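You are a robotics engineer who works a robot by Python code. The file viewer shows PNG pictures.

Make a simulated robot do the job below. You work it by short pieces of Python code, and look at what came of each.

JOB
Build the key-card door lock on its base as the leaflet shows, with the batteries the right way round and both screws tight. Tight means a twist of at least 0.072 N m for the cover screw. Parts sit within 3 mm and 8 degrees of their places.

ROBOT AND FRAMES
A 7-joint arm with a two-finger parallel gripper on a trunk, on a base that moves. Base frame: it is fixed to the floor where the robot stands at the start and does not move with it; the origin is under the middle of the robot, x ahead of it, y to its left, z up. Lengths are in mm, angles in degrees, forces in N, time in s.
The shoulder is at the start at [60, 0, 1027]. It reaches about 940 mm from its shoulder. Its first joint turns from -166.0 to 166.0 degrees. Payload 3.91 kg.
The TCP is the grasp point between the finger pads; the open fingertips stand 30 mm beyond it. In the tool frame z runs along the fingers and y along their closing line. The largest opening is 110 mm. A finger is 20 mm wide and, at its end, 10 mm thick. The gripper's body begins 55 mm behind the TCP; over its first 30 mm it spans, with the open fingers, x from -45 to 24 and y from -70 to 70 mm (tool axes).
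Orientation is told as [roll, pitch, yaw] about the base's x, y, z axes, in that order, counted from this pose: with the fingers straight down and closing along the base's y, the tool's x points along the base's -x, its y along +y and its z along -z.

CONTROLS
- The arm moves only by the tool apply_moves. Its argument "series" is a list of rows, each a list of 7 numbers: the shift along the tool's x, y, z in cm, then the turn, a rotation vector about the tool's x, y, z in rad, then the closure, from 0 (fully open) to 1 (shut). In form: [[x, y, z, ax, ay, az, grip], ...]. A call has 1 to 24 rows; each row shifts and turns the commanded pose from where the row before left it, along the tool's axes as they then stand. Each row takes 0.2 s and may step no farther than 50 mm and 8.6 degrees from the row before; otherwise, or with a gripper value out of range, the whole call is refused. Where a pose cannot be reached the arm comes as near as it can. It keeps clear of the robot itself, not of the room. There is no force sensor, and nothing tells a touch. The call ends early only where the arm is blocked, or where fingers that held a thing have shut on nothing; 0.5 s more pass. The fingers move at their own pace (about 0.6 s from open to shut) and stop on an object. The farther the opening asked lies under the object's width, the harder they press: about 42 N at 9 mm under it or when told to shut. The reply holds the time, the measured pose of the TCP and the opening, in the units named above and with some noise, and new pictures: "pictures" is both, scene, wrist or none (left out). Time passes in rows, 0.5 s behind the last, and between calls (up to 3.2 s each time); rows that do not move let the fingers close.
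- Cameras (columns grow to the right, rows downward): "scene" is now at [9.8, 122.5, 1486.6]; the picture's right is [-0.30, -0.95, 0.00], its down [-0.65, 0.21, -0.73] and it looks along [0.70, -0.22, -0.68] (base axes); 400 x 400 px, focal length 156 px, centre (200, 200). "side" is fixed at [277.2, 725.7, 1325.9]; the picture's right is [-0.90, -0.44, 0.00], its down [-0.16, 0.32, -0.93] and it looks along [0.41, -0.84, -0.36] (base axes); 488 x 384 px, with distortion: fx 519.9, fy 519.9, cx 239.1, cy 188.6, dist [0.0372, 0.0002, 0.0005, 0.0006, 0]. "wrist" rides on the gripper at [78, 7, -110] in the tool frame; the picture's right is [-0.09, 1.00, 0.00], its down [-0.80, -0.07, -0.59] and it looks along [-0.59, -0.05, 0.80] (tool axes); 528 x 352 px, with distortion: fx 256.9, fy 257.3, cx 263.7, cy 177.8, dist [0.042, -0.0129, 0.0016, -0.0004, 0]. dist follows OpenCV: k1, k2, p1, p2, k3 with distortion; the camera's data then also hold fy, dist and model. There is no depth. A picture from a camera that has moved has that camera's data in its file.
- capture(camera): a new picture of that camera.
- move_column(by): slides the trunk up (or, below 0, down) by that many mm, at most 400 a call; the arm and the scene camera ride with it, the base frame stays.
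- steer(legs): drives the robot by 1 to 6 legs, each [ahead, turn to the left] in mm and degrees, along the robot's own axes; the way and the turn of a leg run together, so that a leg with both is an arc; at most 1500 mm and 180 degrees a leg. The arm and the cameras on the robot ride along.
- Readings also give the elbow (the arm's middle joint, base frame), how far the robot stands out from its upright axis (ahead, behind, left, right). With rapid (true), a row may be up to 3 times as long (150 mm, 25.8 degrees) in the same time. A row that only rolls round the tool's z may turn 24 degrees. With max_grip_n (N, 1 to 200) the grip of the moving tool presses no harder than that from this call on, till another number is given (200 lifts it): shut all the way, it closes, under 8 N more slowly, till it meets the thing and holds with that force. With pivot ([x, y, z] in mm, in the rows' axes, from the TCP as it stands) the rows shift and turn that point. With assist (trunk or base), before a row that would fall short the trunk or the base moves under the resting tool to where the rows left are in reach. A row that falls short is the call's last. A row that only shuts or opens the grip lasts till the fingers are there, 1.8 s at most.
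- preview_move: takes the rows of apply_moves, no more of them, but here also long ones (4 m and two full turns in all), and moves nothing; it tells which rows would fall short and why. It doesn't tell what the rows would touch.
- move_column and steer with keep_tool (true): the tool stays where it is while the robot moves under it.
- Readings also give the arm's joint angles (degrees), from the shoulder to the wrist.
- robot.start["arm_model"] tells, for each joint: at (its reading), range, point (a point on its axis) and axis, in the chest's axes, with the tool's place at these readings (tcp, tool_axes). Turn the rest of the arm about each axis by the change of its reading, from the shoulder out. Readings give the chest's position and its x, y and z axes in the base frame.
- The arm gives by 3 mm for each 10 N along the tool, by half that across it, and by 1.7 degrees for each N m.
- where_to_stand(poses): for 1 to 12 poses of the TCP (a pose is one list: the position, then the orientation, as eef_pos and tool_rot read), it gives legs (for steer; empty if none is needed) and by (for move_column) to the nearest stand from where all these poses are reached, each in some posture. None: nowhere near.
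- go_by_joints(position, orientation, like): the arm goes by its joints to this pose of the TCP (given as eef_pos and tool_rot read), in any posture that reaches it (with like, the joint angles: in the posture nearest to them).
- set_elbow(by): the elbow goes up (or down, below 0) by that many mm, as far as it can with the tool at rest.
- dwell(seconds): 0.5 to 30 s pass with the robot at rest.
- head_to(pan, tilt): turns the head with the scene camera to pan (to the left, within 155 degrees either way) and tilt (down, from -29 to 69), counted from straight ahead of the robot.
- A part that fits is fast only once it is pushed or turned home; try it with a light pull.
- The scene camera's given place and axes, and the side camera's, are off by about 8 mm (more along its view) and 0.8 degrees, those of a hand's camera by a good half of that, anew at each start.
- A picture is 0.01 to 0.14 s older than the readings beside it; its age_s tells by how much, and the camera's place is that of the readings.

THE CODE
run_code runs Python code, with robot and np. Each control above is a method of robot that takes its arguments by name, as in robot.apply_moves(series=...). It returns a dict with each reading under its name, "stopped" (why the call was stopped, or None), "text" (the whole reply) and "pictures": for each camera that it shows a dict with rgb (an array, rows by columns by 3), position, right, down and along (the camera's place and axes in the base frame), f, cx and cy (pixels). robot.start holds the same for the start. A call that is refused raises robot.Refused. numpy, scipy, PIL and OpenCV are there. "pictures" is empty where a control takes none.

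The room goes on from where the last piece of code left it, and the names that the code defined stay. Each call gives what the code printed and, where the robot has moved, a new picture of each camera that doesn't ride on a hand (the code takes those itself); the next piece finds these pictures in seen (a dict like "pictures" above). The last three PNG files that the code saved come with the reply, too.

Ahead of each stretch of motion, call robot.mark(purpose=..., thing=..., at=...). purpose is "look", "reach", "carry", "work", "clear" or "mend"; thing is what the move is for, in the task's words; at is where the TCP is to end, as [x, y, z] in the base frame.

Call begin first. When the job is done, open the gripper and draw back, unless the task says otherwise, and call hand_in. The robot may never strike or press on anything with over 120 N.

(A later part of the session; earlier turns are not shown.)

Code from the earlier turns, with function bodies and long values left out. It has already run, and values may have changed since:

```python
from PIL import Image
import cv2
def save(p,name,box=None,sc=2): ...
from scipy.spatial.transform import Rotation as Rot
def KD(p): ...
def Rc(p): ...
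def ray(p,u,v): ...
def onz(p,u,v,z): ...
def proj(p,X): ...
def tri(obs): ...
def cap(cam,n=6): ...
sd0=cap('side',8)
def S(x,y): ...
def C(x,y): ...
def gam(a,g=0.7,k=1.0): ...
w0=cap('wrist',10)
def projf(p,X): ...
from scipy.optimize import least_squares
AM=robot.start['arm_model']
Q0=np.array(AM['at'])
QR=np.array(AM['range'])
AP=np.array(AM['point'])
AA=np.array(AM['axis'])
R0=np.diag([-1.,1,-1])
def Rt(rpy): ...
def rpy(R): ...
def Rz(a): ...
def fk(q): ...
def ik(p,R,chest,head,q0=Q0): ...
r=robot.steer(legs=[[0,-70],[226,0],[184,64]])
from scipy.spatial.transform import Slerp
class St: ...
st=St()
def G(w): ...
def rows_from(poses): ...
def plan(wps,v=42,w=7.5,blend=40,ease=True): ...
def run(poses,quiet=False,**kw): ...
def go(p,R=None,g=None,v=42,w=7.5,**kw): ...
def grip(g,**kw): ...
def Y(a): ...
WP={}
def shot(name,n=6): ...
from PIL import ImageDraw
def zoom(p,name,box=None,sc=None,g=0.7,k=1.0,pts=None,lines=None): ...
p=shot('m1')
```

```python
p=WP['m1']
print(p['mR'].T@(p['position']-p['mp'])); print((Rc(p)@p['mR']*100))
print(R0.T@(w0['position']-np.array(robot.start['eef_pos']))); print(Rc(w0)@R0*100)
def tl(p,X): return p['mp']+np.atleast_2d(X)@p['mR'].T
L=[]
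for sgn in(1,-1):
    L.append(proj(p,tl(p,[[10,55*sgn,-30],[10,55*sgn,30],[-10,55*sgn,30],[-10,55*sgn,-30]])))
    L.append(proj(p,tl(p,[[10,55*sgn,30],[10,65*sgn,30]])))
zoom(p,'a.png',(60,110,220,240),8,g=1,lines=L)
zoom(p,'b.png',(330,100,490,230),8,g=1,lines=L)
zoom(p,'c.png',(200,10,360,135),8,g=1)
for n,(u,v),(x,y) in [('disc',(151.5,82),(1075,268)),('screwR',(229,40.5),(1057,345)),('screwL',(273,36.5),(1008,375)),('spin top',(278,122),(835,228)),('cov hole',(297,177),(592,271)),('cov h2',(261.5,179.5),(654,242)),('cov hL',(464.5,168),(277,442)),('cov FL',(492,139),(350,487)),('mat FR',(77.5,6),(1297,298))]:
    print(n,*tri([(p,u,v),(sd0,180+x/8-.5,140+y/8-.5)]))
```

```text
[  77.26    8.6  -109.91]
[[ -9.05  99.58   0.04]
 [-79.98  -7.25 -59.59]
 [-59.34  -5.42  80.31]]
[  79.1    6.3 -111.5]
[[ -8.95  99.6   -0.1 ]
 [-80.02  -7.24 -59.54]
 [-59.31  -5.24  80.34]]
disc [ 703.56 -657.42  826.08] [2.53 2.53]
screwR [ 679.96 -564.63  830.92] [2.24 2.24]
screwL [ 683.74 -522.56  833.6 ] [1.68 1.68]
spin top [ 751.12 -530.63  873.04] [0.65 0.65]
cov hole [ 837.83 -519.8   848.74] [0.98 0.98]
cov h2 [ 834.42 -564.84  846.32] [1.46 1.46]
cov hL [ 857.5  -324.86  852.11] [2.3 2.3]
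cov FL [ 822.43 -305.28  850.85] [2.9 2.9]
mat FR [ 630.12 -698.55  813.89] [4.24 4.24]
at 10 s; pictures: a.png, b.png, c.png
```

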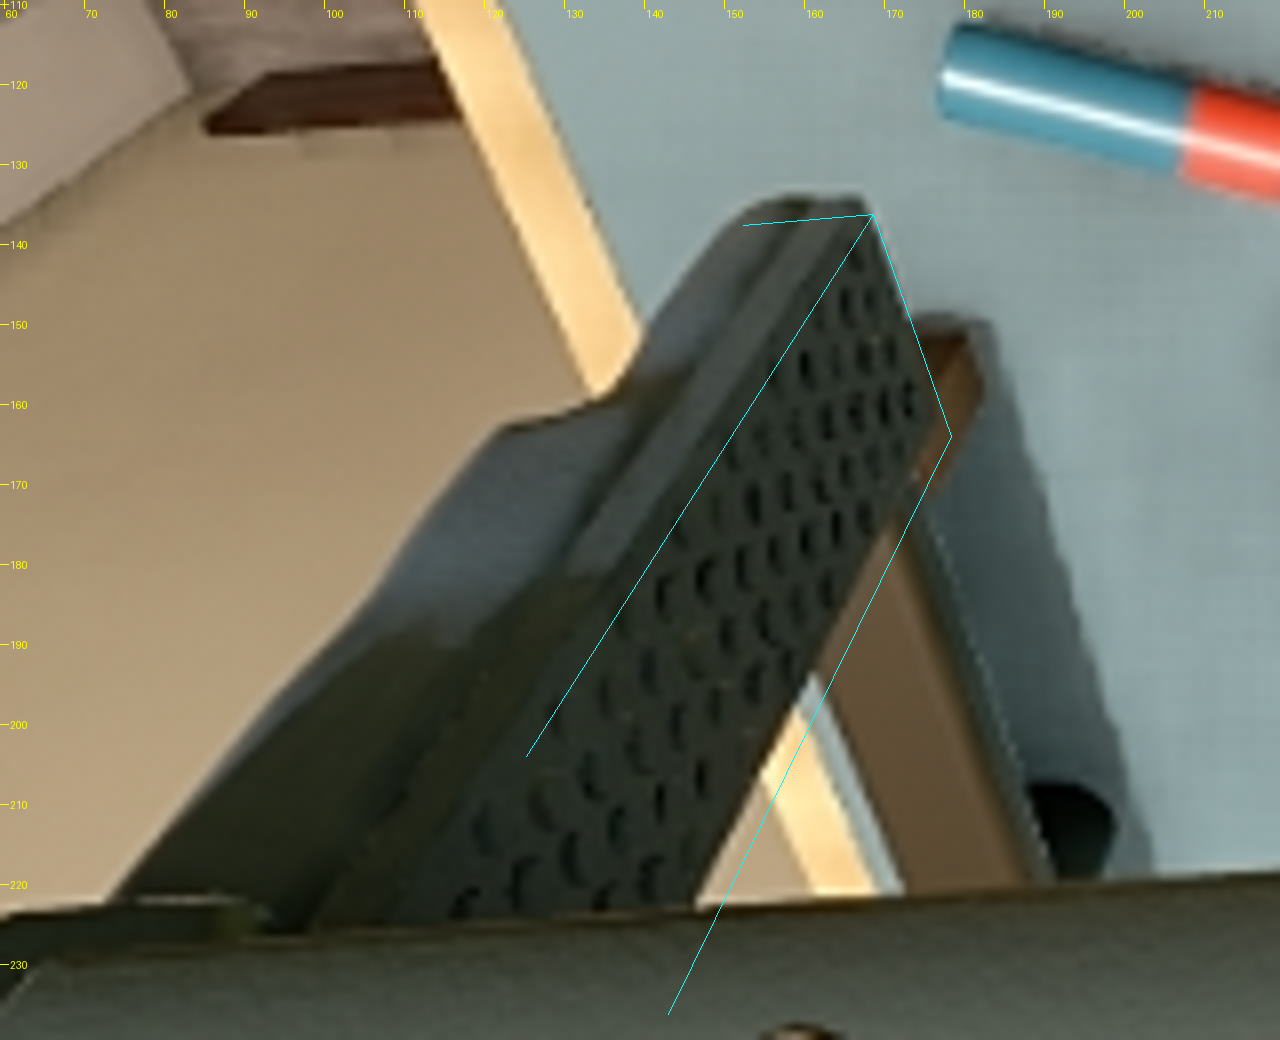

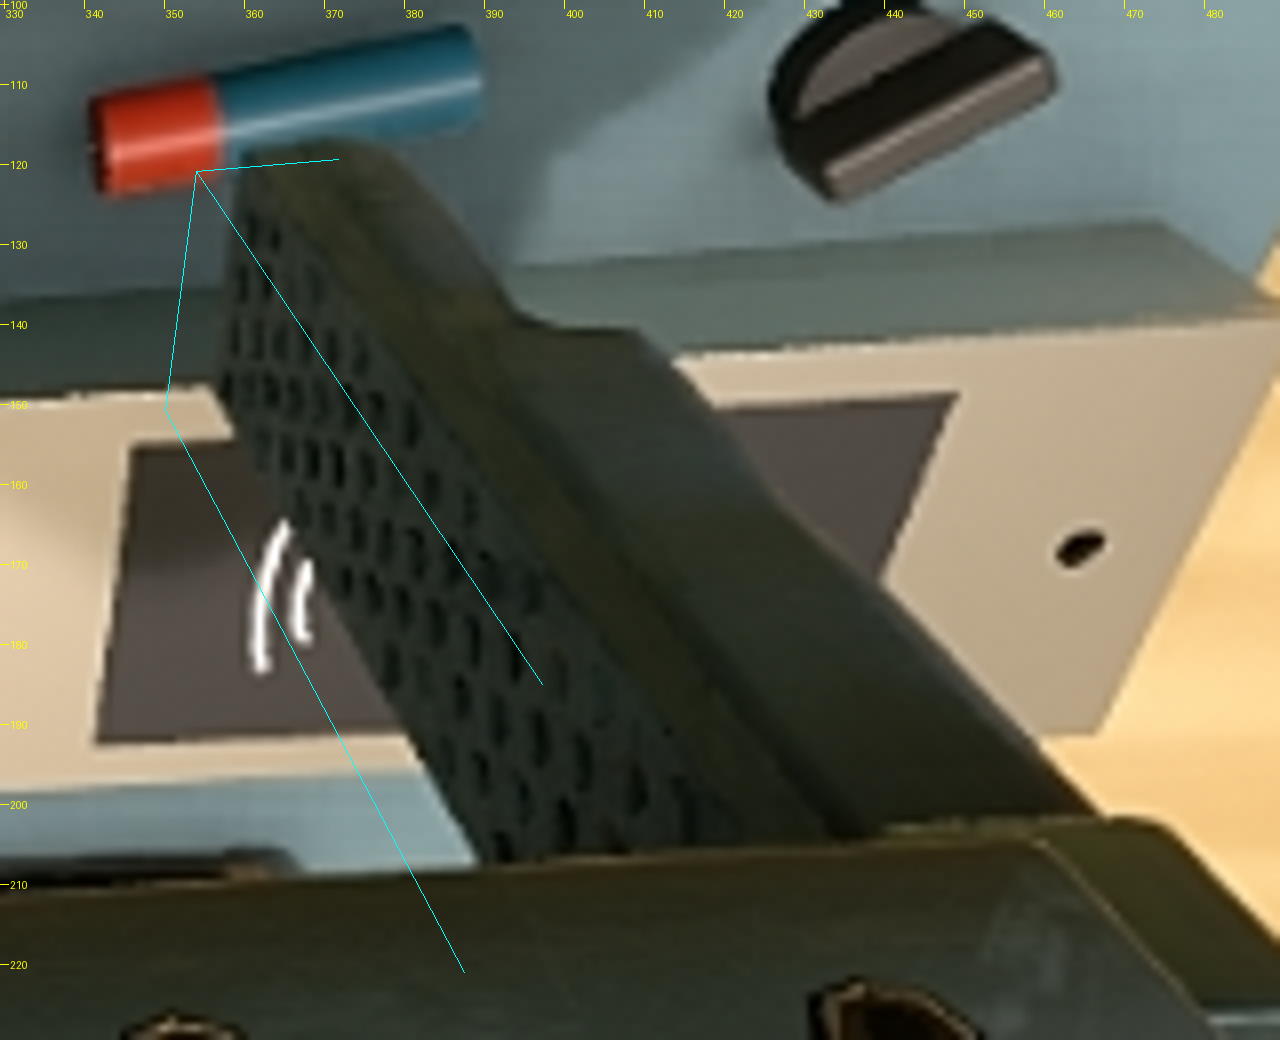

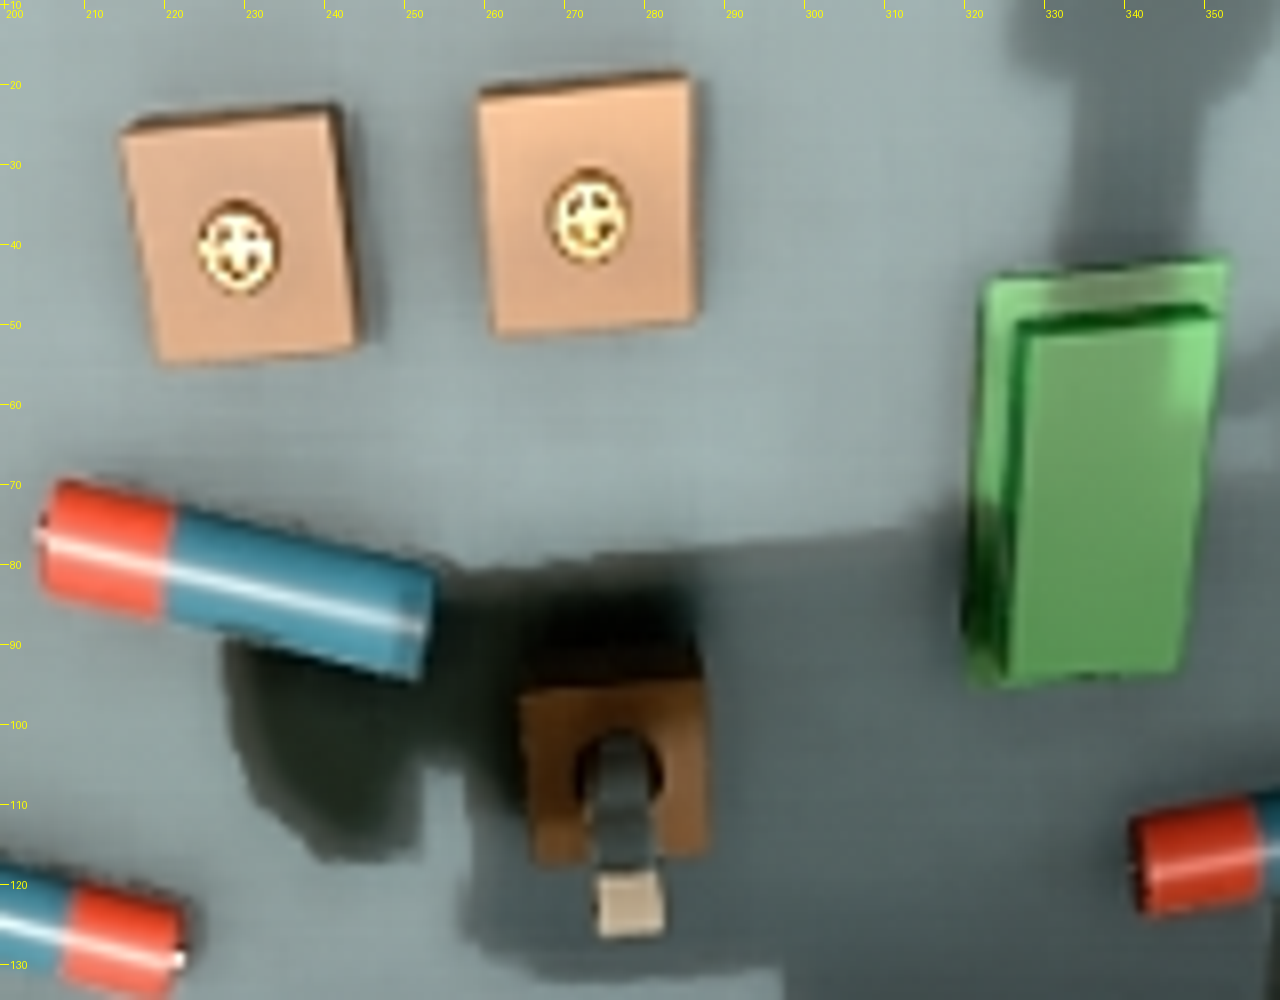

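```python
from scipy.ndimage import map_coordinates, gaussian_filter1d
RN=np.array([[-8.98,99.6,-0.05],[-80.0,-7.24,-59.56],[-59.32,-5.31,80.33]])/100
RN=Rot.from_matrix(RN).as_matrix(); TN=np.array([78,7,-110.])
def camT(c): return TN+c[:3], RN@Rot.from_rotvec(np.radians(c[3:6])).as_matrix().T
def mk(p,pos,R,c=None):
    t,Rk=camT(st.c if c is None else c); q=dict(p); M=Rk@R.T
    q['position']=pos+R@t; q['right'],q['down'],q['along']=M; q['tp']=np.array(pos);q['tR']=R; return q
def edge_find(img,uv,nrm,rad,minc=6):
    s=np.arange(-rad-1.5,rad+1.51,0.125)
    P=uv[:,None,:]+s[None,:,None]*nrm[:,None,:]
    I=np.stack([map_coordinates(img[...,k],[P[...,1],P[...,0]],order=1,mode='nearest') for k in range(3)],-1)
    g=np.linalg.norm(gaussian_filter1d(I,4,axis=1,order=1),axis=-1)*8
    gm=g*np.exp(-(s/(1.5*rad))**2/2)[None]; gm[:,np.abs(s)>rad]=0
    pk=(g>=np.roll(g,1,1))&(g>=np.roll(g,-1,1)); gm=gm*pk
    j=gm.argmax(1); c=gm.max(1)
    H,W=img.shape[:2]
    ok=(c>minc)&(uv[:,0]>2)&(uv[:,0]<W-3)&(uv[:,1]>2)&(uv[:,1]<H-3)
    return s[j],ok,c
def seg(a,b,n=12,m=0.1):
    t=np.linspace(m,1-m,n)[:,None]; a=np.array(a,float);b=np.array(b,float)
    return np.stack([a+t*(b-a),np.tile((b-a)/np.linalg.norm(b-a),(n,1))],1)
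def arc(c,r,a0=0,a1=360,n=24):
    a=np.radians(a0+(a1-a0)*(np.arange(n)+.5)/n); z=0*a
    return np.stack([np.array(c,float)+r*np.stack([np.cos(a),np.sin(a),z],1),np.stack([-np.sin(a),np.cos(a),z],1)],1)
def xf(E,t,R): return np.stack([E[:,0]@R.T+t,E[:,1]@R.T],1)
def rect(c,a,b,n=8,m=0.15,sides=(0,1,2,3)):
    c=np.array(c,float);K=[c+[-a/2,-b/2,0],c+[a/2,-b/2,0],c+[a/2,b/2,0],c+[-a/2,b/2,0]]
    return np.concatenate([seg(K[i],K[(i+1)%4],n,m) for i in sides])   # 0:-y 1:+x 2:+y 3:-x
def efit(model,x0,prior=None,rads=(4,2.5,1.5,1.2),sig=0.3,minc=6,verbose=True):
    """model(x)-> list of (pic,E)"""
    x=np.array(x0,float)
    for rad in rads:
        ob=[]
        for q,E in model(x):
            uv=projf(q,E[:,0]); t=projf(q,E[:,0]+0.05*E[:,1])-uv; t/=np.linalg.norm(t,axis=1)[:,None]; n=np.stack([-t[:,1],t[:,0]],1)
            d,ok,c=edge_find(q['rgb'],uv,n,rad,minc)
            if q.get('mask') is not None:
                ok&=map_coordinates(q['mask'],[uv[:,1],uv[:,0]],order=0,mode='nearest')==0
            ob.append((uv+d[:,None]*n,n,ok))
        def res(x): return np.concatenate([(((projf(q,E[:,0])-u)*n).sum(1))[ok] for (q,E),(u,n,ok) in zip(model(x),ob)])
        def f(x):
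            e=res(x)/sig; sc=max(1,rad/1.5)*1.5; e=np.sign(e)*sc*np.sqrt(np.log1p((e/sc)**2))
            return e if prior is None else np.r_[e,prior(x)]
        s=least_squares(f,x,diff_step=None,x_scale=1.0,max_nfev=30); x=s.x
    sd=np.sqrt(np.diag(np.linalg.pinv(s.jac.T@s.jac))); e=res(x)
    if verbose: print('n',len(e),'med|e| %.2f rms %.2f'%(np.median(abs(e)),e.std()))
    st.ob=ob
    return x,sd
def fingerE(w):
    E=[]
    for s in(1,-1):
        y=s*w/2
        E+=[seg([10,y,30],[-10,y,30],12),seg([-10,y,30],[-10,y,-18],24,.04),seg([10,y,30],[10,y+4*s,30],5,.2)]
    return np.concatenate(E)
I3=np.eye(3);Z3=np.zeros(3)
X=np.array([[10,-55,30],[-10,-55,30],[10,55,30],[-10,55,30.]]);U=np.array([[167,134.3],[176.7,162.5],[360,118.5],[356,148.5]])
c=least_squares(lambda c:np.r_[(projf(mk(p,Z3,I3,c),X)-U).ravel()/.5,c[:3]/5,c[3:]/.5],np.zeros(6)).x; print(c)
c,sd=efit(lambda c:[(mk(q,Z3,I3,c),fingerE(110)) for q in (p,w0)],c,lambda c:np.r_[c[:3]/5,c[3:]/.5],rads=(2,1.5,1.2)); print(c,sd)
st.c=c
q=mk(p,Z3,I3); pts=projf(q,np.r_[fingerE(110)[:,0],seg([10,55,30],[10,55,-30])[:,0],seg([10,-55,30],[10,-55,-30])[:,0]])
zoom(p,'a.png',(80,120,200,230),9,g=.6,pts=pts)
zoom(p,'b.png',(340,105,460,215),9,g=.6,pts=pts)
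```

```text
[-4.1  -0.27  5.04 -0.02 -0.21 -0.04]
n 154 med|e| 0.16 rms 0.41
[-5.42  1.42  4.1   0.4   0.09  0.38] [0.24 0.31 0.18 0.08 0.12 0.08]
at 10 s; pictures: a.png, b.png
```

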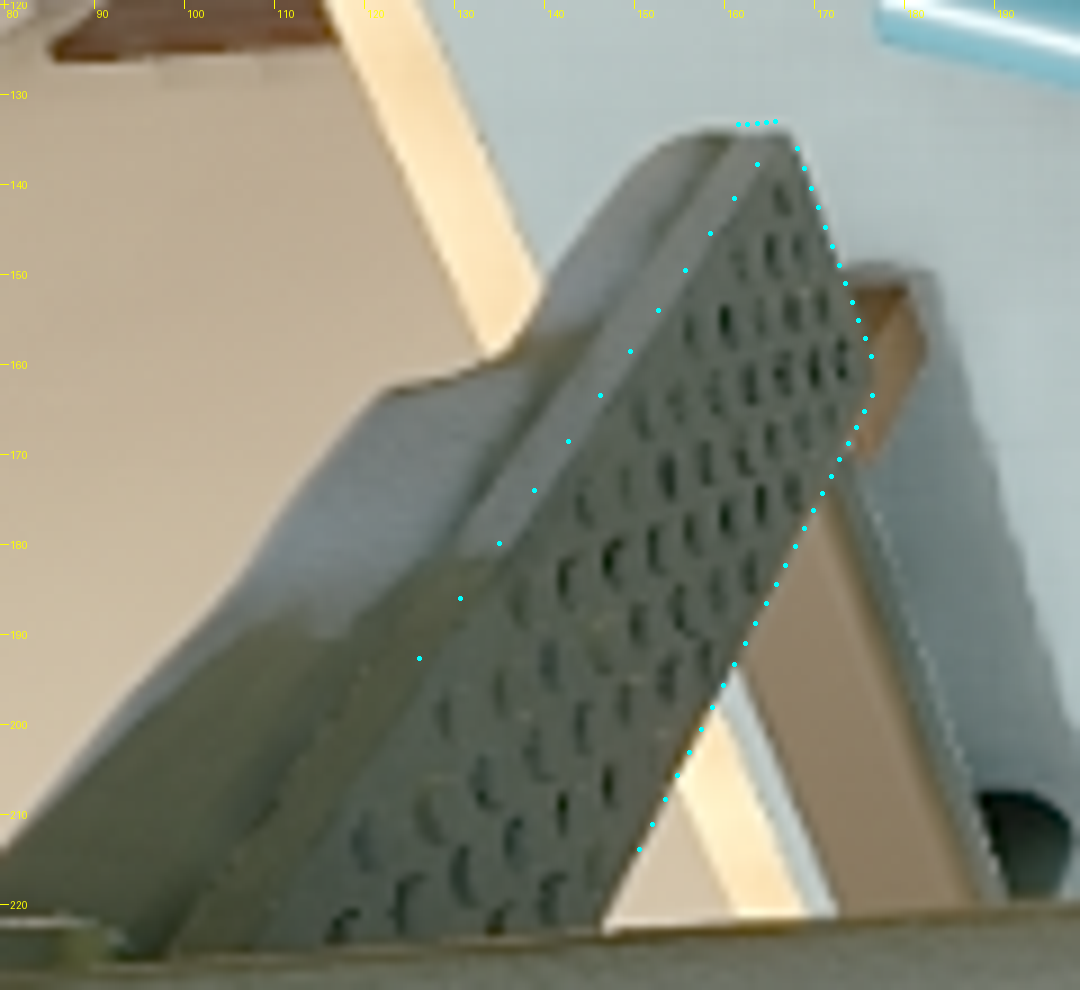

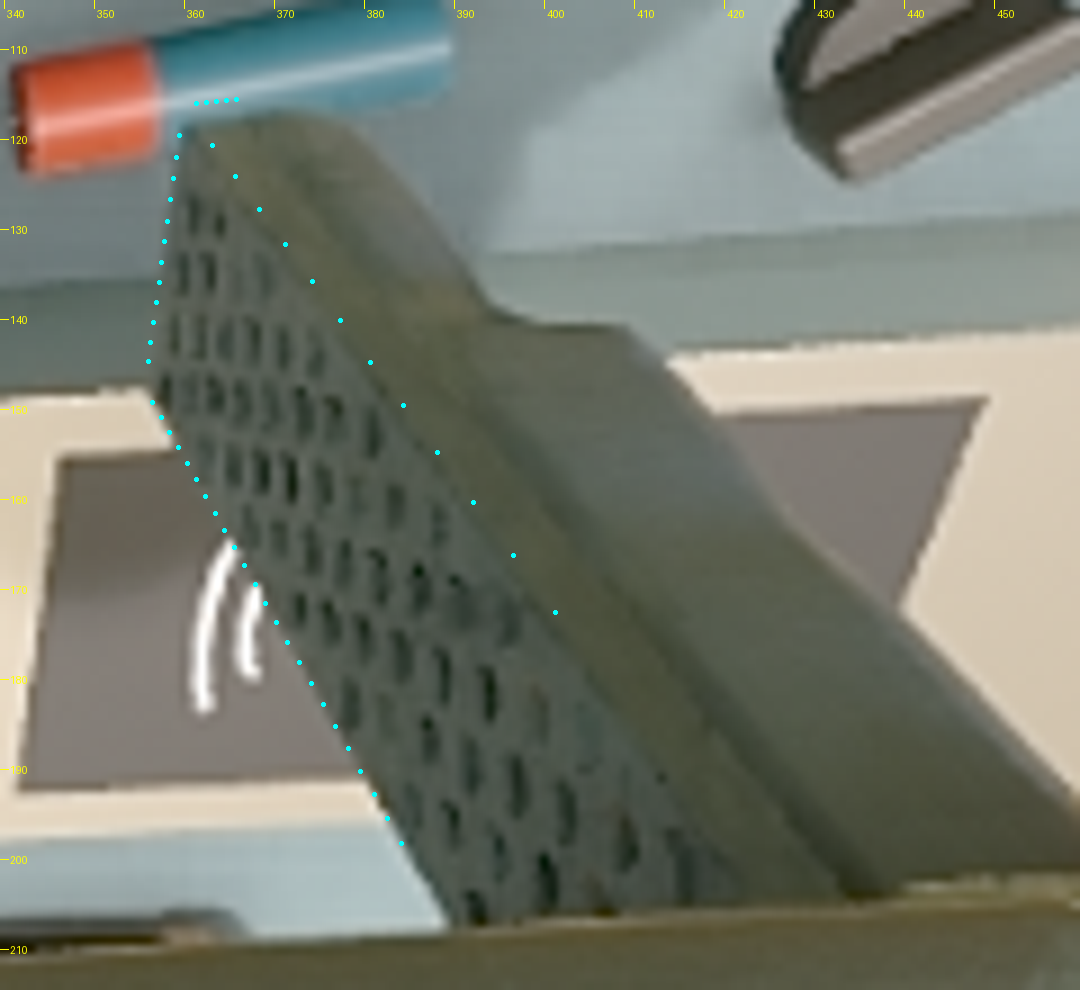

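```python
def fingerE(w,h=9.6,h2=9.6,near=True):
    E=[]
    for s in(1,-1):
        y=s*w/2
        E+=[seg([h,y,30],[-h,y,30],12),seg([-h,y,30],[-h2,y,-18],24,.04),seg([h,y,30],[h,y+4*s,30],8,.2)]
        if near: E+=[seg([h,y,30],[h2,y,-18],24,.06)]
    return np.concatenate(E)
def fm(x):
    E=np.r_[fingerE(110,x[6],x[7]),seg([x[8],-50,-55],[x[8],50,-55],40,.02)]
    return [(mk(q,Z3,I3,x[:6]),E) for q in (p,w0)]
o,d=ray(mk(p,Z3,I3),264,216.5); print(o+d*(-55-o[2])/d[2])
x0=np.r_[-4.5,.5,4.6,.2,0,.2,9.6,9.6,(o+d*(-55-o[2])/d[2])[0]]
x,sd=efit(fm,x0,lambda c:np.r_[c[:3]/5,c[3:6]/.4],rads=(2,1.5,1.2,1.2),minc=2.5); print(x,sd)
x2,sd=efit(fm,x,lambda c:np.r_[c[:3]/5,c[3:6]/.4,(c[6]-c[7])*100],rads=(1.5,1.2,1.2),minc=2.5); print(x2,sd)
st.c=x[:6]; FX=x
q=mk(p,Z3,I3); pts=projf(q,fm(x)[0][1][:,0])
zoom(p,'a.png',(60,110,480,300),3.2,g=.8,pts=pts)
q=mk(p,(p['mp']+p['cp'])/2,p['mR'])
for z in (870,875,880): print(onz(q,278,122.3,z),[onz(q,u,v,z)[:2] for u,v in [(273.8,118.7),(282,118.2),(282.3,126),(274.3,126.5)]])
```

```text
[ 21.87   3.25 -55.  ]
n 276 med|e| 0.19 rms 0.35
[-4.56  0.91  4.39  0.32 -0.15  0.2   9.46  9.66 21.22] [0.17 0.2  0.14 0.05 0.09 0.05 0.04 0.04 0.16]
n 273 med|e| 0.19 rms 0.35
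[-4.81  1.08  4.25  0.36 -0.01  0.24  9.58  9.59 21.1 ] [0.16 0.2  0.14 0.05 0.08 0.05 0.02 0.02 0.16]
[ 754.74 -533.15  870.  ] [array([ 750.26, -536.57]), array([ 751.28, -528.64]), array([ 759.44, -529.59]), array([ 758.45, -537.48])]
[ 752.48 -532.97  875.  ] [array([ 748.09, -536.32]), array([ 749.09, -528.56]), array([ 757.07, -529.48]), array([ 756.11, -537.21])]
[ 750.22 -532.79  880.  ] [array([ 745.92, -536.07]), array([ 746.9 , -528.48]), array([ 754.71, -529.38]), array([ 753.77, -536.94])]
at 10 s; pictures: a.png
```

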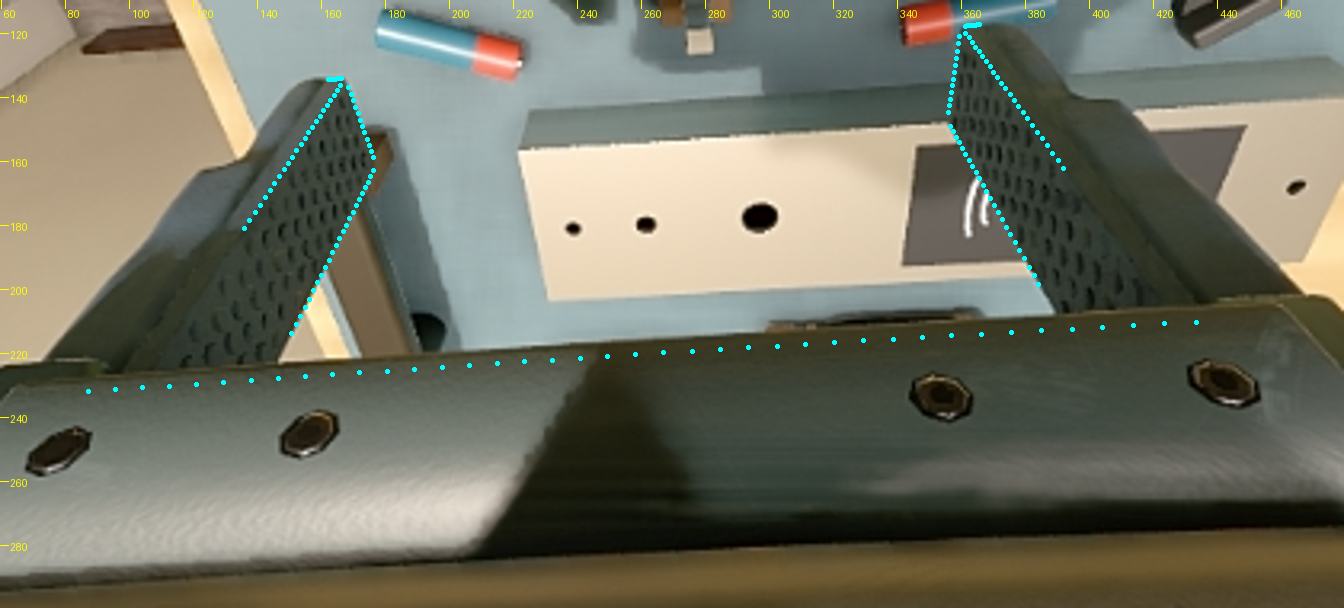

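```python
st.c=np.array([-4.65,1.0,4.33,0.34,-0.09,0.22])
robot.mark(purpose='reach',thing='spindle',at=[753,-533,885])
go([750,-533,925],Y(-6.8),G(60))
p=shot('m2'); zoom(p,'a.png',(0,0,528,240),2.6,g=0.9)
zoom(p,'b.png',(180,0,360,170),6,g=0.8)
```

```text
t 11.6 pos [752.4, -532.8, 926.8] rot [0.2, 0.2, -6.5] open 59.9 err [2.4 0.2 1.8] [0.22 0.18 0.3 ] q [-3.8, 34.2, -33.0, 101.4, 23.0, 51.6, -37.1] chest z 1025.9
at 12 s; pictures: scene, side, a.png, b.png
```

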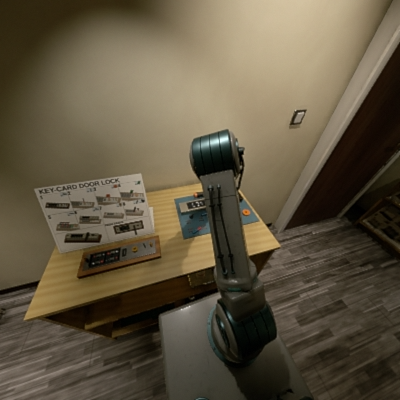

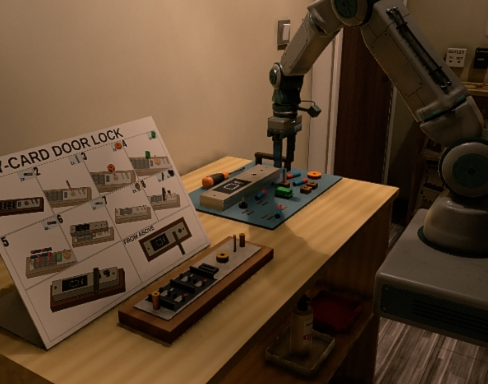

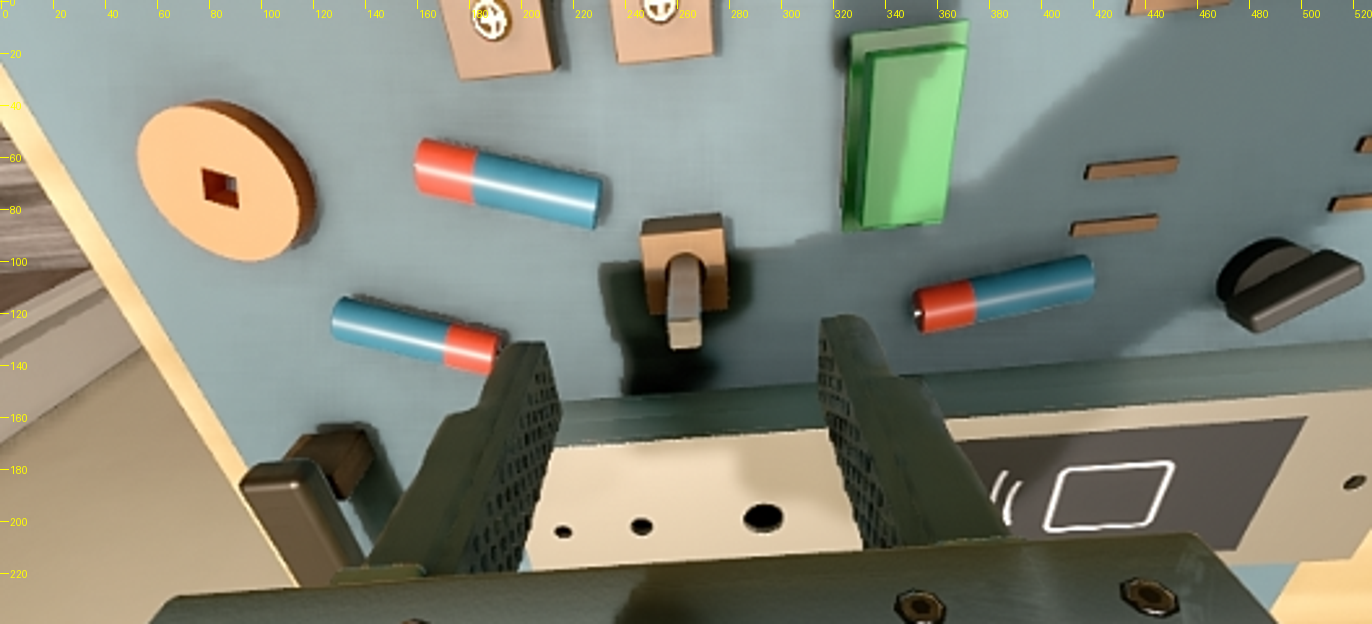

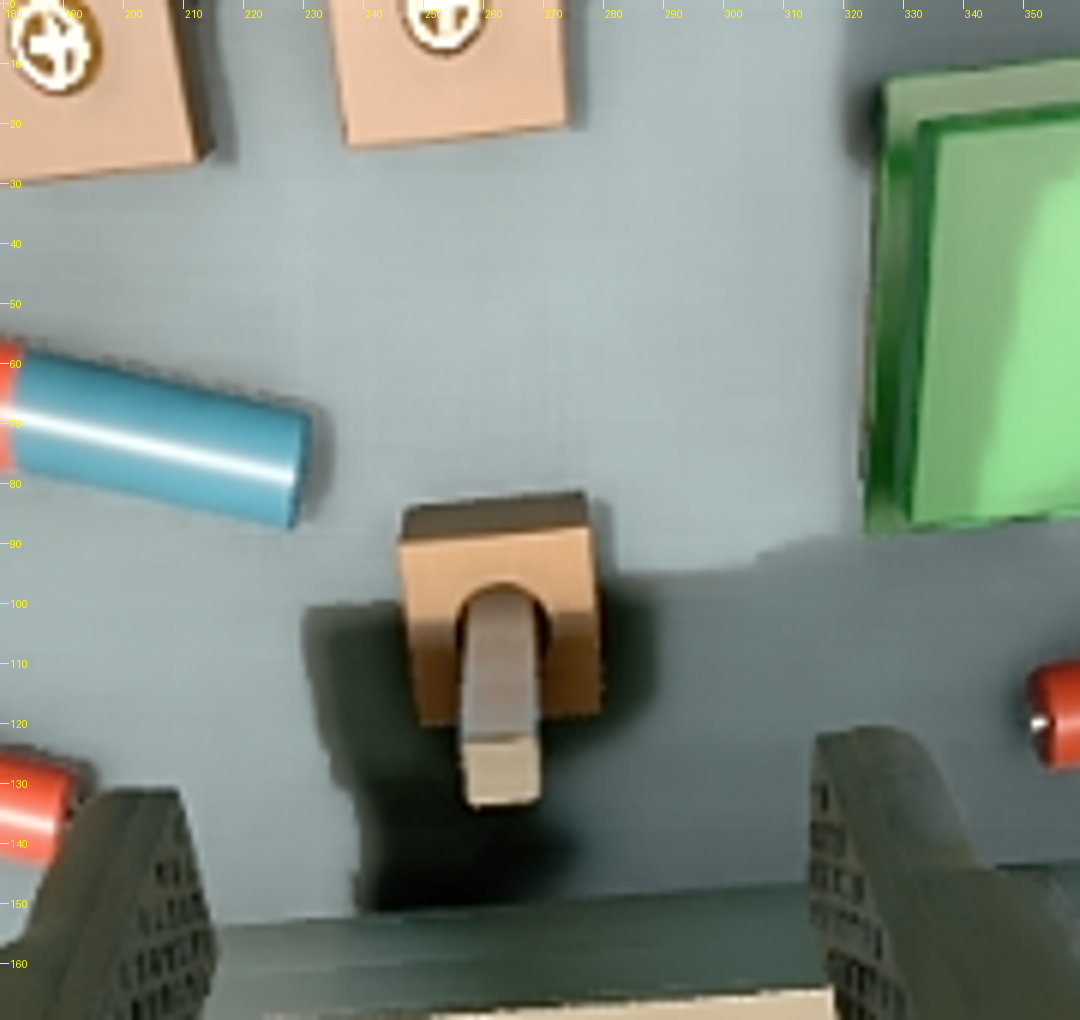

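```python
V={};PR={}
def dv(sig=None,**kw):
    for k,v in kw.items():
        V[k]=float(v); PR[k]=(float(v),sig if sig else 5.0)
class Tr(dict):
    def __init__(s,d): s.d=d; s.used=set()
    def __getitem__(s,k): s.used.add(k); return s.d[k]
def Box(c,size,n=8,R=I3,e=True): return ('box',np.array(c,float),R,np.array(size,float)/2,n if e else 0)
def BoxZ(x,y,z0,z1,a,b,n=8,e=True): return Box([x,y,(z0+z1)/2],[a,b,z1-z0],n,e=e)
def CylZ(x,y,z0,z1,r,n=24): return ('cyl',np.array([x,y,(z0+z1)/2.]),I3,np.array([r,r,(z1-z0)/2.]),n)
RXZ=np.array([[0,0,1.],[0,1,0],[-1,0,0]])
def CylX(x0,x1,y,z,r,n=16): return ('cyl',np.array([(x0+x1)/2,y,z]),RXZ,np.array([r,r,(x1-x0)/2.]),n)
def Dec(E): return ('dec',E)
def place(L,t,R):
    t=np.array(t,float)
    return [('dec',xf(q[1],t,R)) if q[0]=='dec' else (q[0],R@q[1]+t,R@q[2],q[3],q[4]) for q in L]
_bx={}
def boxE(n):
    if n not in _bx:
        E=[]
        for a in range(3):
            for s1 in(1,-1):
                for s2 in(1,-1):
                    A=np.zeros(3);A[(a+1)%3]=s1;A[(a+2)%3]=s2;B=A.copy();A[a]=-1;B[a]=1
                    E.append(seg(A,B,n if np.isscalar(n) else n[a],.12))
        _bx[n]=np.concatenate(E)
    return _bx[n]
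def edges(L,cam):
    out=[]
    for q in L:
        if q[0]=='dec': out.append(q[1]); continue
        k,c,R,h,n=q
        if n==0: continue
        if k=='box':
            E=boxE(n).copy(); E[:,0]*=h
        else:
            o=R.T@(cam-c); a=np.arctan2(o[1],o[0]); b=np.arccos(min(1,h[0]/max(1e-6,np.hypot(o[0],o[1]))))
            E=[arc([0,0,s*h[2]],h[0],n=n) for s in(1,-1)]
            for t in(a+b,a-b): E.append(seg([h[0]*np.cos(t),h[0]*np.sin(t),-h[2]],[h[0]*np.cos(t),h[0]*np.sin(t),h[2]+1e-6],10))
            E=np.concatenate(E)
        out.append(xf(E,c,R))
    return np.concatenate(out)
def visible(P,cam,prims):
    vis=np.ones(len(P),bool); D=cam-P; Ln=np.linalg.norm(D,axis=1); D=D/Ln[:,None]
    for q in prims:
        if q[0]=='dec': continue
        k,c,R,h,n=q; o=(P-c)@R; d=D@R; d=np.where(abs(d)<1e-9,1e-9,d); h=np.maximum(h-0.06,0.01)
        t1=(-h-o)/d;t2=(h-o)/d;lo=np.minimum(t1,t2);hi=np.maximum(t1,t2)
        if k=='box': a=lo.max(1);b=hi.min(1)
        else:
            A=(d[:,:2]**2).sum(1);B=(o[:,:2]*d[:,:2]).sum(1);Cc=(o[:,:2]**2).sum(1)-h[0]**2;ds=B*B-A*Cc;sq=np.sqrt(np.maximum(ds,0))
            a=np.maximum(lo[:,2],(-B-sq)/A);b=np.where(ds>0,np.minimum(hi[:,2],(-B+sq)/A),-1e9)
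        vis&=~((b>a)&(b>0)&(a<Ln))
    return vis
def gripprims(w):
    L=[BoxZ(-10,0,-85,-54,68,142)]
    for s in(1,-1): L+=[BoxZ(0,s*(w/2+5.5),-55,30.6,20.6,12.4),BoxZ(0,s*(w/2+10),-55,12,20.6,21)]
    return L
OB={};PIC={}
def campose(p):
    R=Rot.from_matrix(Rc(p).T@RN).as_matrix(); return p['position']-R@TN,R
dv(0.5,c0=st.c[0],c1=st.c[1],c2=st.c[2]); dv(0.15,c3=st.c[3],c4=st.c[4],c5=st.c[5])
dv(10,sd0=0,sd1=0,sd2=0); dv(.8,sd3=0,sd4=0,sd5=0)
def addpic(name,objs,p=None,sp=.55,sr=.12):
    if p is not None: PIC[name]=dict(p=p,objs=objs,side=True); return
    p=WP[name]; a,Ra=campose(p)
    p['p0']=(a+p['mp']+p['cp']+st.off)/3; p['R0']=Rot.from_matrix([Ra,p['mR']]).mean().as_matrix()
    dv(sp,**{name+'_%d'%i:0 for i in range(3)}); dv(sr,**{name+'_%d'%i:0 for i in range(3,6)})
    PIC[name]=dict(p=p,objs=objs,side=False)
def tpose(name,v=V):
    p=PIC[name]['p']; d=np.array([v[name+'_%d'%i] for i in range(6)])
    return p['p0']+d[:3],cv2.Rodrigues(np.radians(d[3:]))[0]@p['R0']
def getcam(name,v=V):
    P=PIC[name];p=P['p']
    if P['side']:
        d=np.array([v['sd%d'%i] for i in range(6)]);q=dict(p);q['position']=sd0['position']+d[:3]
        q['right'],q['down'],q['along']=Rc(sd0)@cv2.Rodrigues(np.radians(d[3:]))[0].T
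        if P.get('tool'): q['tp'],q['tR']=tpose(P['tool'],v); q['open']=WP[P['tool']]['open']
        return q
    return mk(p,*tpose(name,v),np.array([v['c%d'%i] for i in range(6)]))
def scene_prims(name):
    q=getcam(name); pr=sum([OB[o](V,q) for o in PIC[name]['objs']+PIC[name].get('occ',[])],[])
    if 'tp' in q and 'fing' not in PIC[name]['objs']: pr+=place(gripprims(q['open']),q['tp'],q['tR'])
    return q,pr
def inview(q,X):
    c=(X-q['position'])@Rc(q).T; return (c[:,2]>10)&(abs(c[:,0])<1.15*c[:,2])&(abs(c[:,1])<0.8*c[:,2])
def fit(pics,free,rads=(3,2,1.5,1.2),sig=0.5,minc=4,only=None,show=True):
    isfree=free if callable(free) else (lambda k:any(k==f or (f.endswith('*') and k.startswith(f[:-1])) for f in free))
    for rad in rads:
        B=[]
        for n in pics:
            q,pr=scene_prims(n)
            for o in PIC[n]['objs']:
                if only and o not in only: continue
                tr=Tr(V); qq=getcam(n,tr); E=edges(OB[o](tr,qq),q['position']); ks=sorted(k for k in tr.used if isfree(k))
                if not ks: continue
                idx=np.where(visible(E[:,0],q['position'],pr)&inview(q,E[:,0]))[0]
                if len(idx)==0: continue
                E=E[idx]; uv=projf(q,E[:,0]); t=projf(q,E[:,0]+0.05*E[:,1])-uv; t/=np.linalg.norm(t,axis=1)[:,None]+1e-12; nr=np.stack([-t[:,1],t[:,0]],1)
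                dd=uv[None]-uv[:,None]; dn=abs((dd*nr[:,None]).sum(-1)); dt=abs((dd*t[:,None]).sum(-1)); par=abs(t@t.T)>.9
                amb=(par&(dt<1.6)&(dn>.45)&(dn<1.8)).any(1); wt=1/np.sqrt(np.maximum(1,(par&(dt<1.2)&(dn<.45)).sum(1)))
                d,ok,c=edge_find(q['rgb'],uv,nr,rad,minc*(.5 if PIC[n]['side'] else 1)); wt=wt*np.where(amb,.3,1)
                if ok.sum(): B.append((n,o,ks,idx[ok],(uv+d[:,None]*nr)[ok],nr[ok],wt[ok]))
        keys=sorted(set(sum([b[2] for b in B],[]))); ki={k:i for i,k in enumerate(keys)}
        def rs(b):
            q=getcam(b[0]); return ((projf(q,edges(OB[b[1]](V,q),q['position'])[b[3],0])-b[4])*b[5]).sum(1)
        Js=[]
        for b in B:
            e=rs(b);J=np.zeros((len(e),len(b[2])))
            for j,k in enumerate(b[2]):
                V[k]+=.01;J[:,j]=(rs(b)-e)/.01;V[k]-=.01
            Js.append((e,J,[ki[k] for k in b[2]],b[6]))
        dx=np.zeros(len(keys))
        for it in range(6):
            H=np.diag([1/PR[k][1]**2 for k in keys]); g=np.array([(V[k]-PR[k][0])/PR[k][1]**2 for k in keys])
            for e,J,ii,wt in Js:
                w=wt**2/sig**2/(1+((e+J@dx[ii])/(rad*(1 if it<2 else .35)))**2)
                H[np.ix_(ii,ii)]+=J.T@(J*w[:,None]); g[ii]+=J.T@(w*e)
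            dx=-np.linalg.solve(H,g)
        for k in keys: V[k]+=dx[ki[k]]
    sdv=np.sqrt(np.diag(np.linalg.inv(H)))
    if show:
        print(' '.join('%s/%s:%d,%.2f'%(b[0],b[1],len(b[3]),np.median(abs(rs(b)))) for b in B))
        print(' '.join('%s=%.2f(%.2f)'%(k,V[k],s) for k,s in zip(keys,sdv)))
def overlay(n,fn,box=None,sc=None,g=.8,k=1.):
    q,pr=scene_prims(n); E=np.concatenate([edges(OB[o](V,q),q['position']) for o in PIC[n]['objs']])[:,0]
    E=E[visible(E,q['position'],pr)&inview(q,E)]; zoom(q,fn,box,sc,g,k,pts=projf(q,E))
st.off=np.zeros(3)
for n in('m1','m2'):
    addpic(n,[]); p=WP[n]; print(campose(p)[0]-p['cp'],p['mp']-p['cp'],rpy(campose(p)[1]),rpy(p['mR']))
addpic('s0',[],sd0)
a,b=getcam('m1'),getcam('m2')
for n,u1,u2 in [('disc',(151.5,82),(84.5,72)),('spin',(278,122.3),(263,128)),('hole',(297,177),(293,198.3)),('h2',(261.5,179.5),(246.3,202)),('hR',(238.7,181),(216.3,204)),('hL',(464.5,168),(520,185)),('scrR',(229,40.5),(188.5,7)),('grn',(325.5,94),(331.3,86.5)),('grn',(346.6,93.2),(362,84.5)),('grn',(328.3,51),(335.5,22)),('blk',(264.5,96),(245.7,90)),('blk',(244,52.5),(212,26.3))]:
    print(n,*tri([(a,*u1),(b,*u2)]))
```

```text
[0.01 1.06 0.33] [-0.9 -0.3  0.4] [-0.15  0.29 -5.84] [-0.1  0.3 -5.8]
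[-0.33 -0.44  1.  ] [2.4 0.2 1.8] [ 0.08  0.29 -6.47] [ 0.2  0.2 -6.5]
disc [ 702.04 -652.83  837.64] [0.21 0.21]
spin [ 747.28 -532.29  885.95] [0.25 0.25]
hole [ 838.27 -522.8   851.35] [0.6 0.6]
h2 [ 831.   -565.55  854.99] [0.52 0.52]
hR [ 828.07 -593.48  854.71] [0.55 0.55]
hL [ 863.16 -328.3   849.8 ] [0.09 0.09]
scrR [ 680.17 -564.59  843.48] [0.14 0.14]
grn [ 748.   -480.5   836.42] [0.33 0.33]
grn [ 748.5  -460.77  844.12] [0.29 0.29]
grn [ 706.29 -477.21  842.96] [0.36 0.36]
blk [ 733.69 -542.28  848.57] [0.26 0.26]
blk [ 692.33 -553.71  843.9 ] [0.05 0.05]
at 12 s; pictures: none, as the robot has not moved
```

```python
dv(8,z0=822)
def put(n,L,v,z='z0'): return place(L,[v[n+'x'],v[n+'y'],v[z]],Rz(v[n+'a']))
def loc(n,P,a): dv(10,**{n+'x':P[0],n+'y':P[1],n+'a':a})
def Rz(a):
    c,s=np.cos(np.radians(a)),np.sin(np.radians(a)); return np.array([[c,-s,0],[s,c,0],[0,0,1.]])
z0=V['z0']
dv(4,spL=56,sbW=24,sbH=14,sbr=6,dR=22,dH=9,dS=8.6,kbW=26,kbH=13,gA=50,gB=30,gz=7,gtA=42,gtB=22,gH=18,cA=76,cB=280,cH=31,h1=-122,h2=-94,h3=-50,h4=144,r1=2.6,r2=3.6,r3=7,bR=7,bL=49,knR=13,knH=8,knA=7,knB=32,knT=22)
dv(0.3,spW=8)
loc('sb',onz(b,263,104,z0+14),-6.5); loc('sp',onz(b,263,128,z0+56),-6.8); loc('d',onz(b,84.5,72,z0+9),-6.5)
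loc('kR',onz(a,229.5,38.6,z0+13),-6.5); loc('kL',onz(a,273.3,35,z0+13),-6.5); loc('g',onz(a,337.8,72.5,z0+18),-5); loc('kn',onz(a,446.5,115.5,z0+22),12)
K=[onz(a,u,v,z0+31) for u,v in [(222,156),(492,139),(466.5,191),(231,203.3)]]; print(np.array(K)); loc('cv',np.mean(K,0),-6.5)
V['cB']=np.linalg.norm(K[1]-K[0]);V['cA']=np.linalg.norm(K[2]-K[1])
for k,(u,v) in dict(h1=(238.7,181),h2=(261.5,179.5),h3=(297,177),h4=(464.5,168)).items(): dv(4,**{k:(Rz(6.5)@(onz(a,u,v,z0+31)-np.mean(K,0)))[1]})
K2=np.array([Rz(6.5)@(onz(a,u,v,z0+31)-np.mean(K,0)) for u,v in [(345.7,155),(449.3,148.5),(341.3,192.3)]]); print(K2)
dv(4,cB=V['cB'],cA=V['cA'],pdA=K2[2,0]-K2[0,0],pdB=K2[1,1]-K2[0,1],pdy=(K2[1,1]+K2[0,1])/2)
for n,(u1,u2) in dict(b1=((252.5,87.5),(205.5,76.5)),b2=((178,118),(221.5,128.5)),b3=((388,109),(342.5,117.5))).items():
    A,B=onz(a,*u1,z0+7),onz(a,*u2,z0+7); loc(n,(A+B)/2,np.degrees(np.arctan2(*(B-A)[[1,0]]))); print(n,np.linalg.norm(B-A))
A,B=onz(a,490,-1,z0+7),onz(a,441,18,z0+7); u=(B-A)/np.linalg.norm(B-A); loc('b4',B-24.5*u,np.degrees(np.arctan2(u[1],u[0])))
def M_sp(v): return [BoxZ(0,0,0,v['spL'],v['spW'],v['spW'],(6,6,16))]
def M_d(v): return [CylZ(0,0,0,v['dH'],v['dR'],40),Dec(rect([0,0,v['dH']],v['dS'],v['dS'],6))]
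def M_g(v): return [BoxZ(0,0,v['gz']-1.6,v['gz'],v['gA'],v['gB'],(14,10,1)),BoxZ(0,0,v['gz'],v['gH'],v['gtA'],v['gtB'],(14,10,3))]
def M_cv(v):
    H=v['cH']; return [BoxZ(0,0,0,H,v['cA'],v['cB'],(16,40,6)),Dec(np.concatenate([arc([0,v[h],H],v[r],n=16) for h,r in [('h1','r1'),('h2','r2'),('h3','r3'),('h4','r1')]]+[rect([0,v['pdy'],H+.2],v['pdA'],v['pdB'],16,.05)]))]
def M_b(v): return [CylX(-v['bL']/2,v['bL']/2,0,v['bR'],v['bR'])]
def M_kn(v): return [CylZ(0,0,0,v['knH'],v['knR']),BoxZ(0,0,v['knH'],v['knT'],v['knA'],v['knB'],(3,12,5))]
OB['sb']=lambda v,q:put('sb',[BoxZ(0,0,0,v['sbH'],v['sbW'],v['sbW']),Dec(arc([0,0,v['sbH']],v['sbr']))],v)
for n in('kR','kL'): OB[n]=lambda v,q,n=n:put(n,[BoxZ(0,0,0,v['kbH'],v['kbW'],v['kbW'])],v)
for n,M in dict(sp=M_sp,d=M_d,g=M_g,cv=M_cv,b1=M_b,b2=M_b,b3=M_b,b4=M_b,kn=M_kn).items(): OB[n]=lambda v,q,n=n,M=M:put(n,M(v),v)
ALL=list(OB)
for n in('m1','m2','s0'): PIC[n]['objs']=list(ALL)
overlay('s0','a.png',(180,140,350,240),8);overlay('m1','b.png',(100,0,528,220));overlay('m2','c.png',(30,0,528,230))
```

```text
[[ 791.2  -603.55  853.  ]
 [ 825.95 -312.26  853.  ]
 [ 897.58 -319.94  853.  ]
 [ 863.7  -612.91  853.  ]]
[[-27.45  -5.09   0.  ]
 [-27.03 106.63   0.  ]
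 [ 27.85  -4.8    0.  ]]
b1 49.55706655823343
b2 49.92543617252264
b3 49.002825198717545
at 12 s; pictures: a.png, b.png, c.png
```

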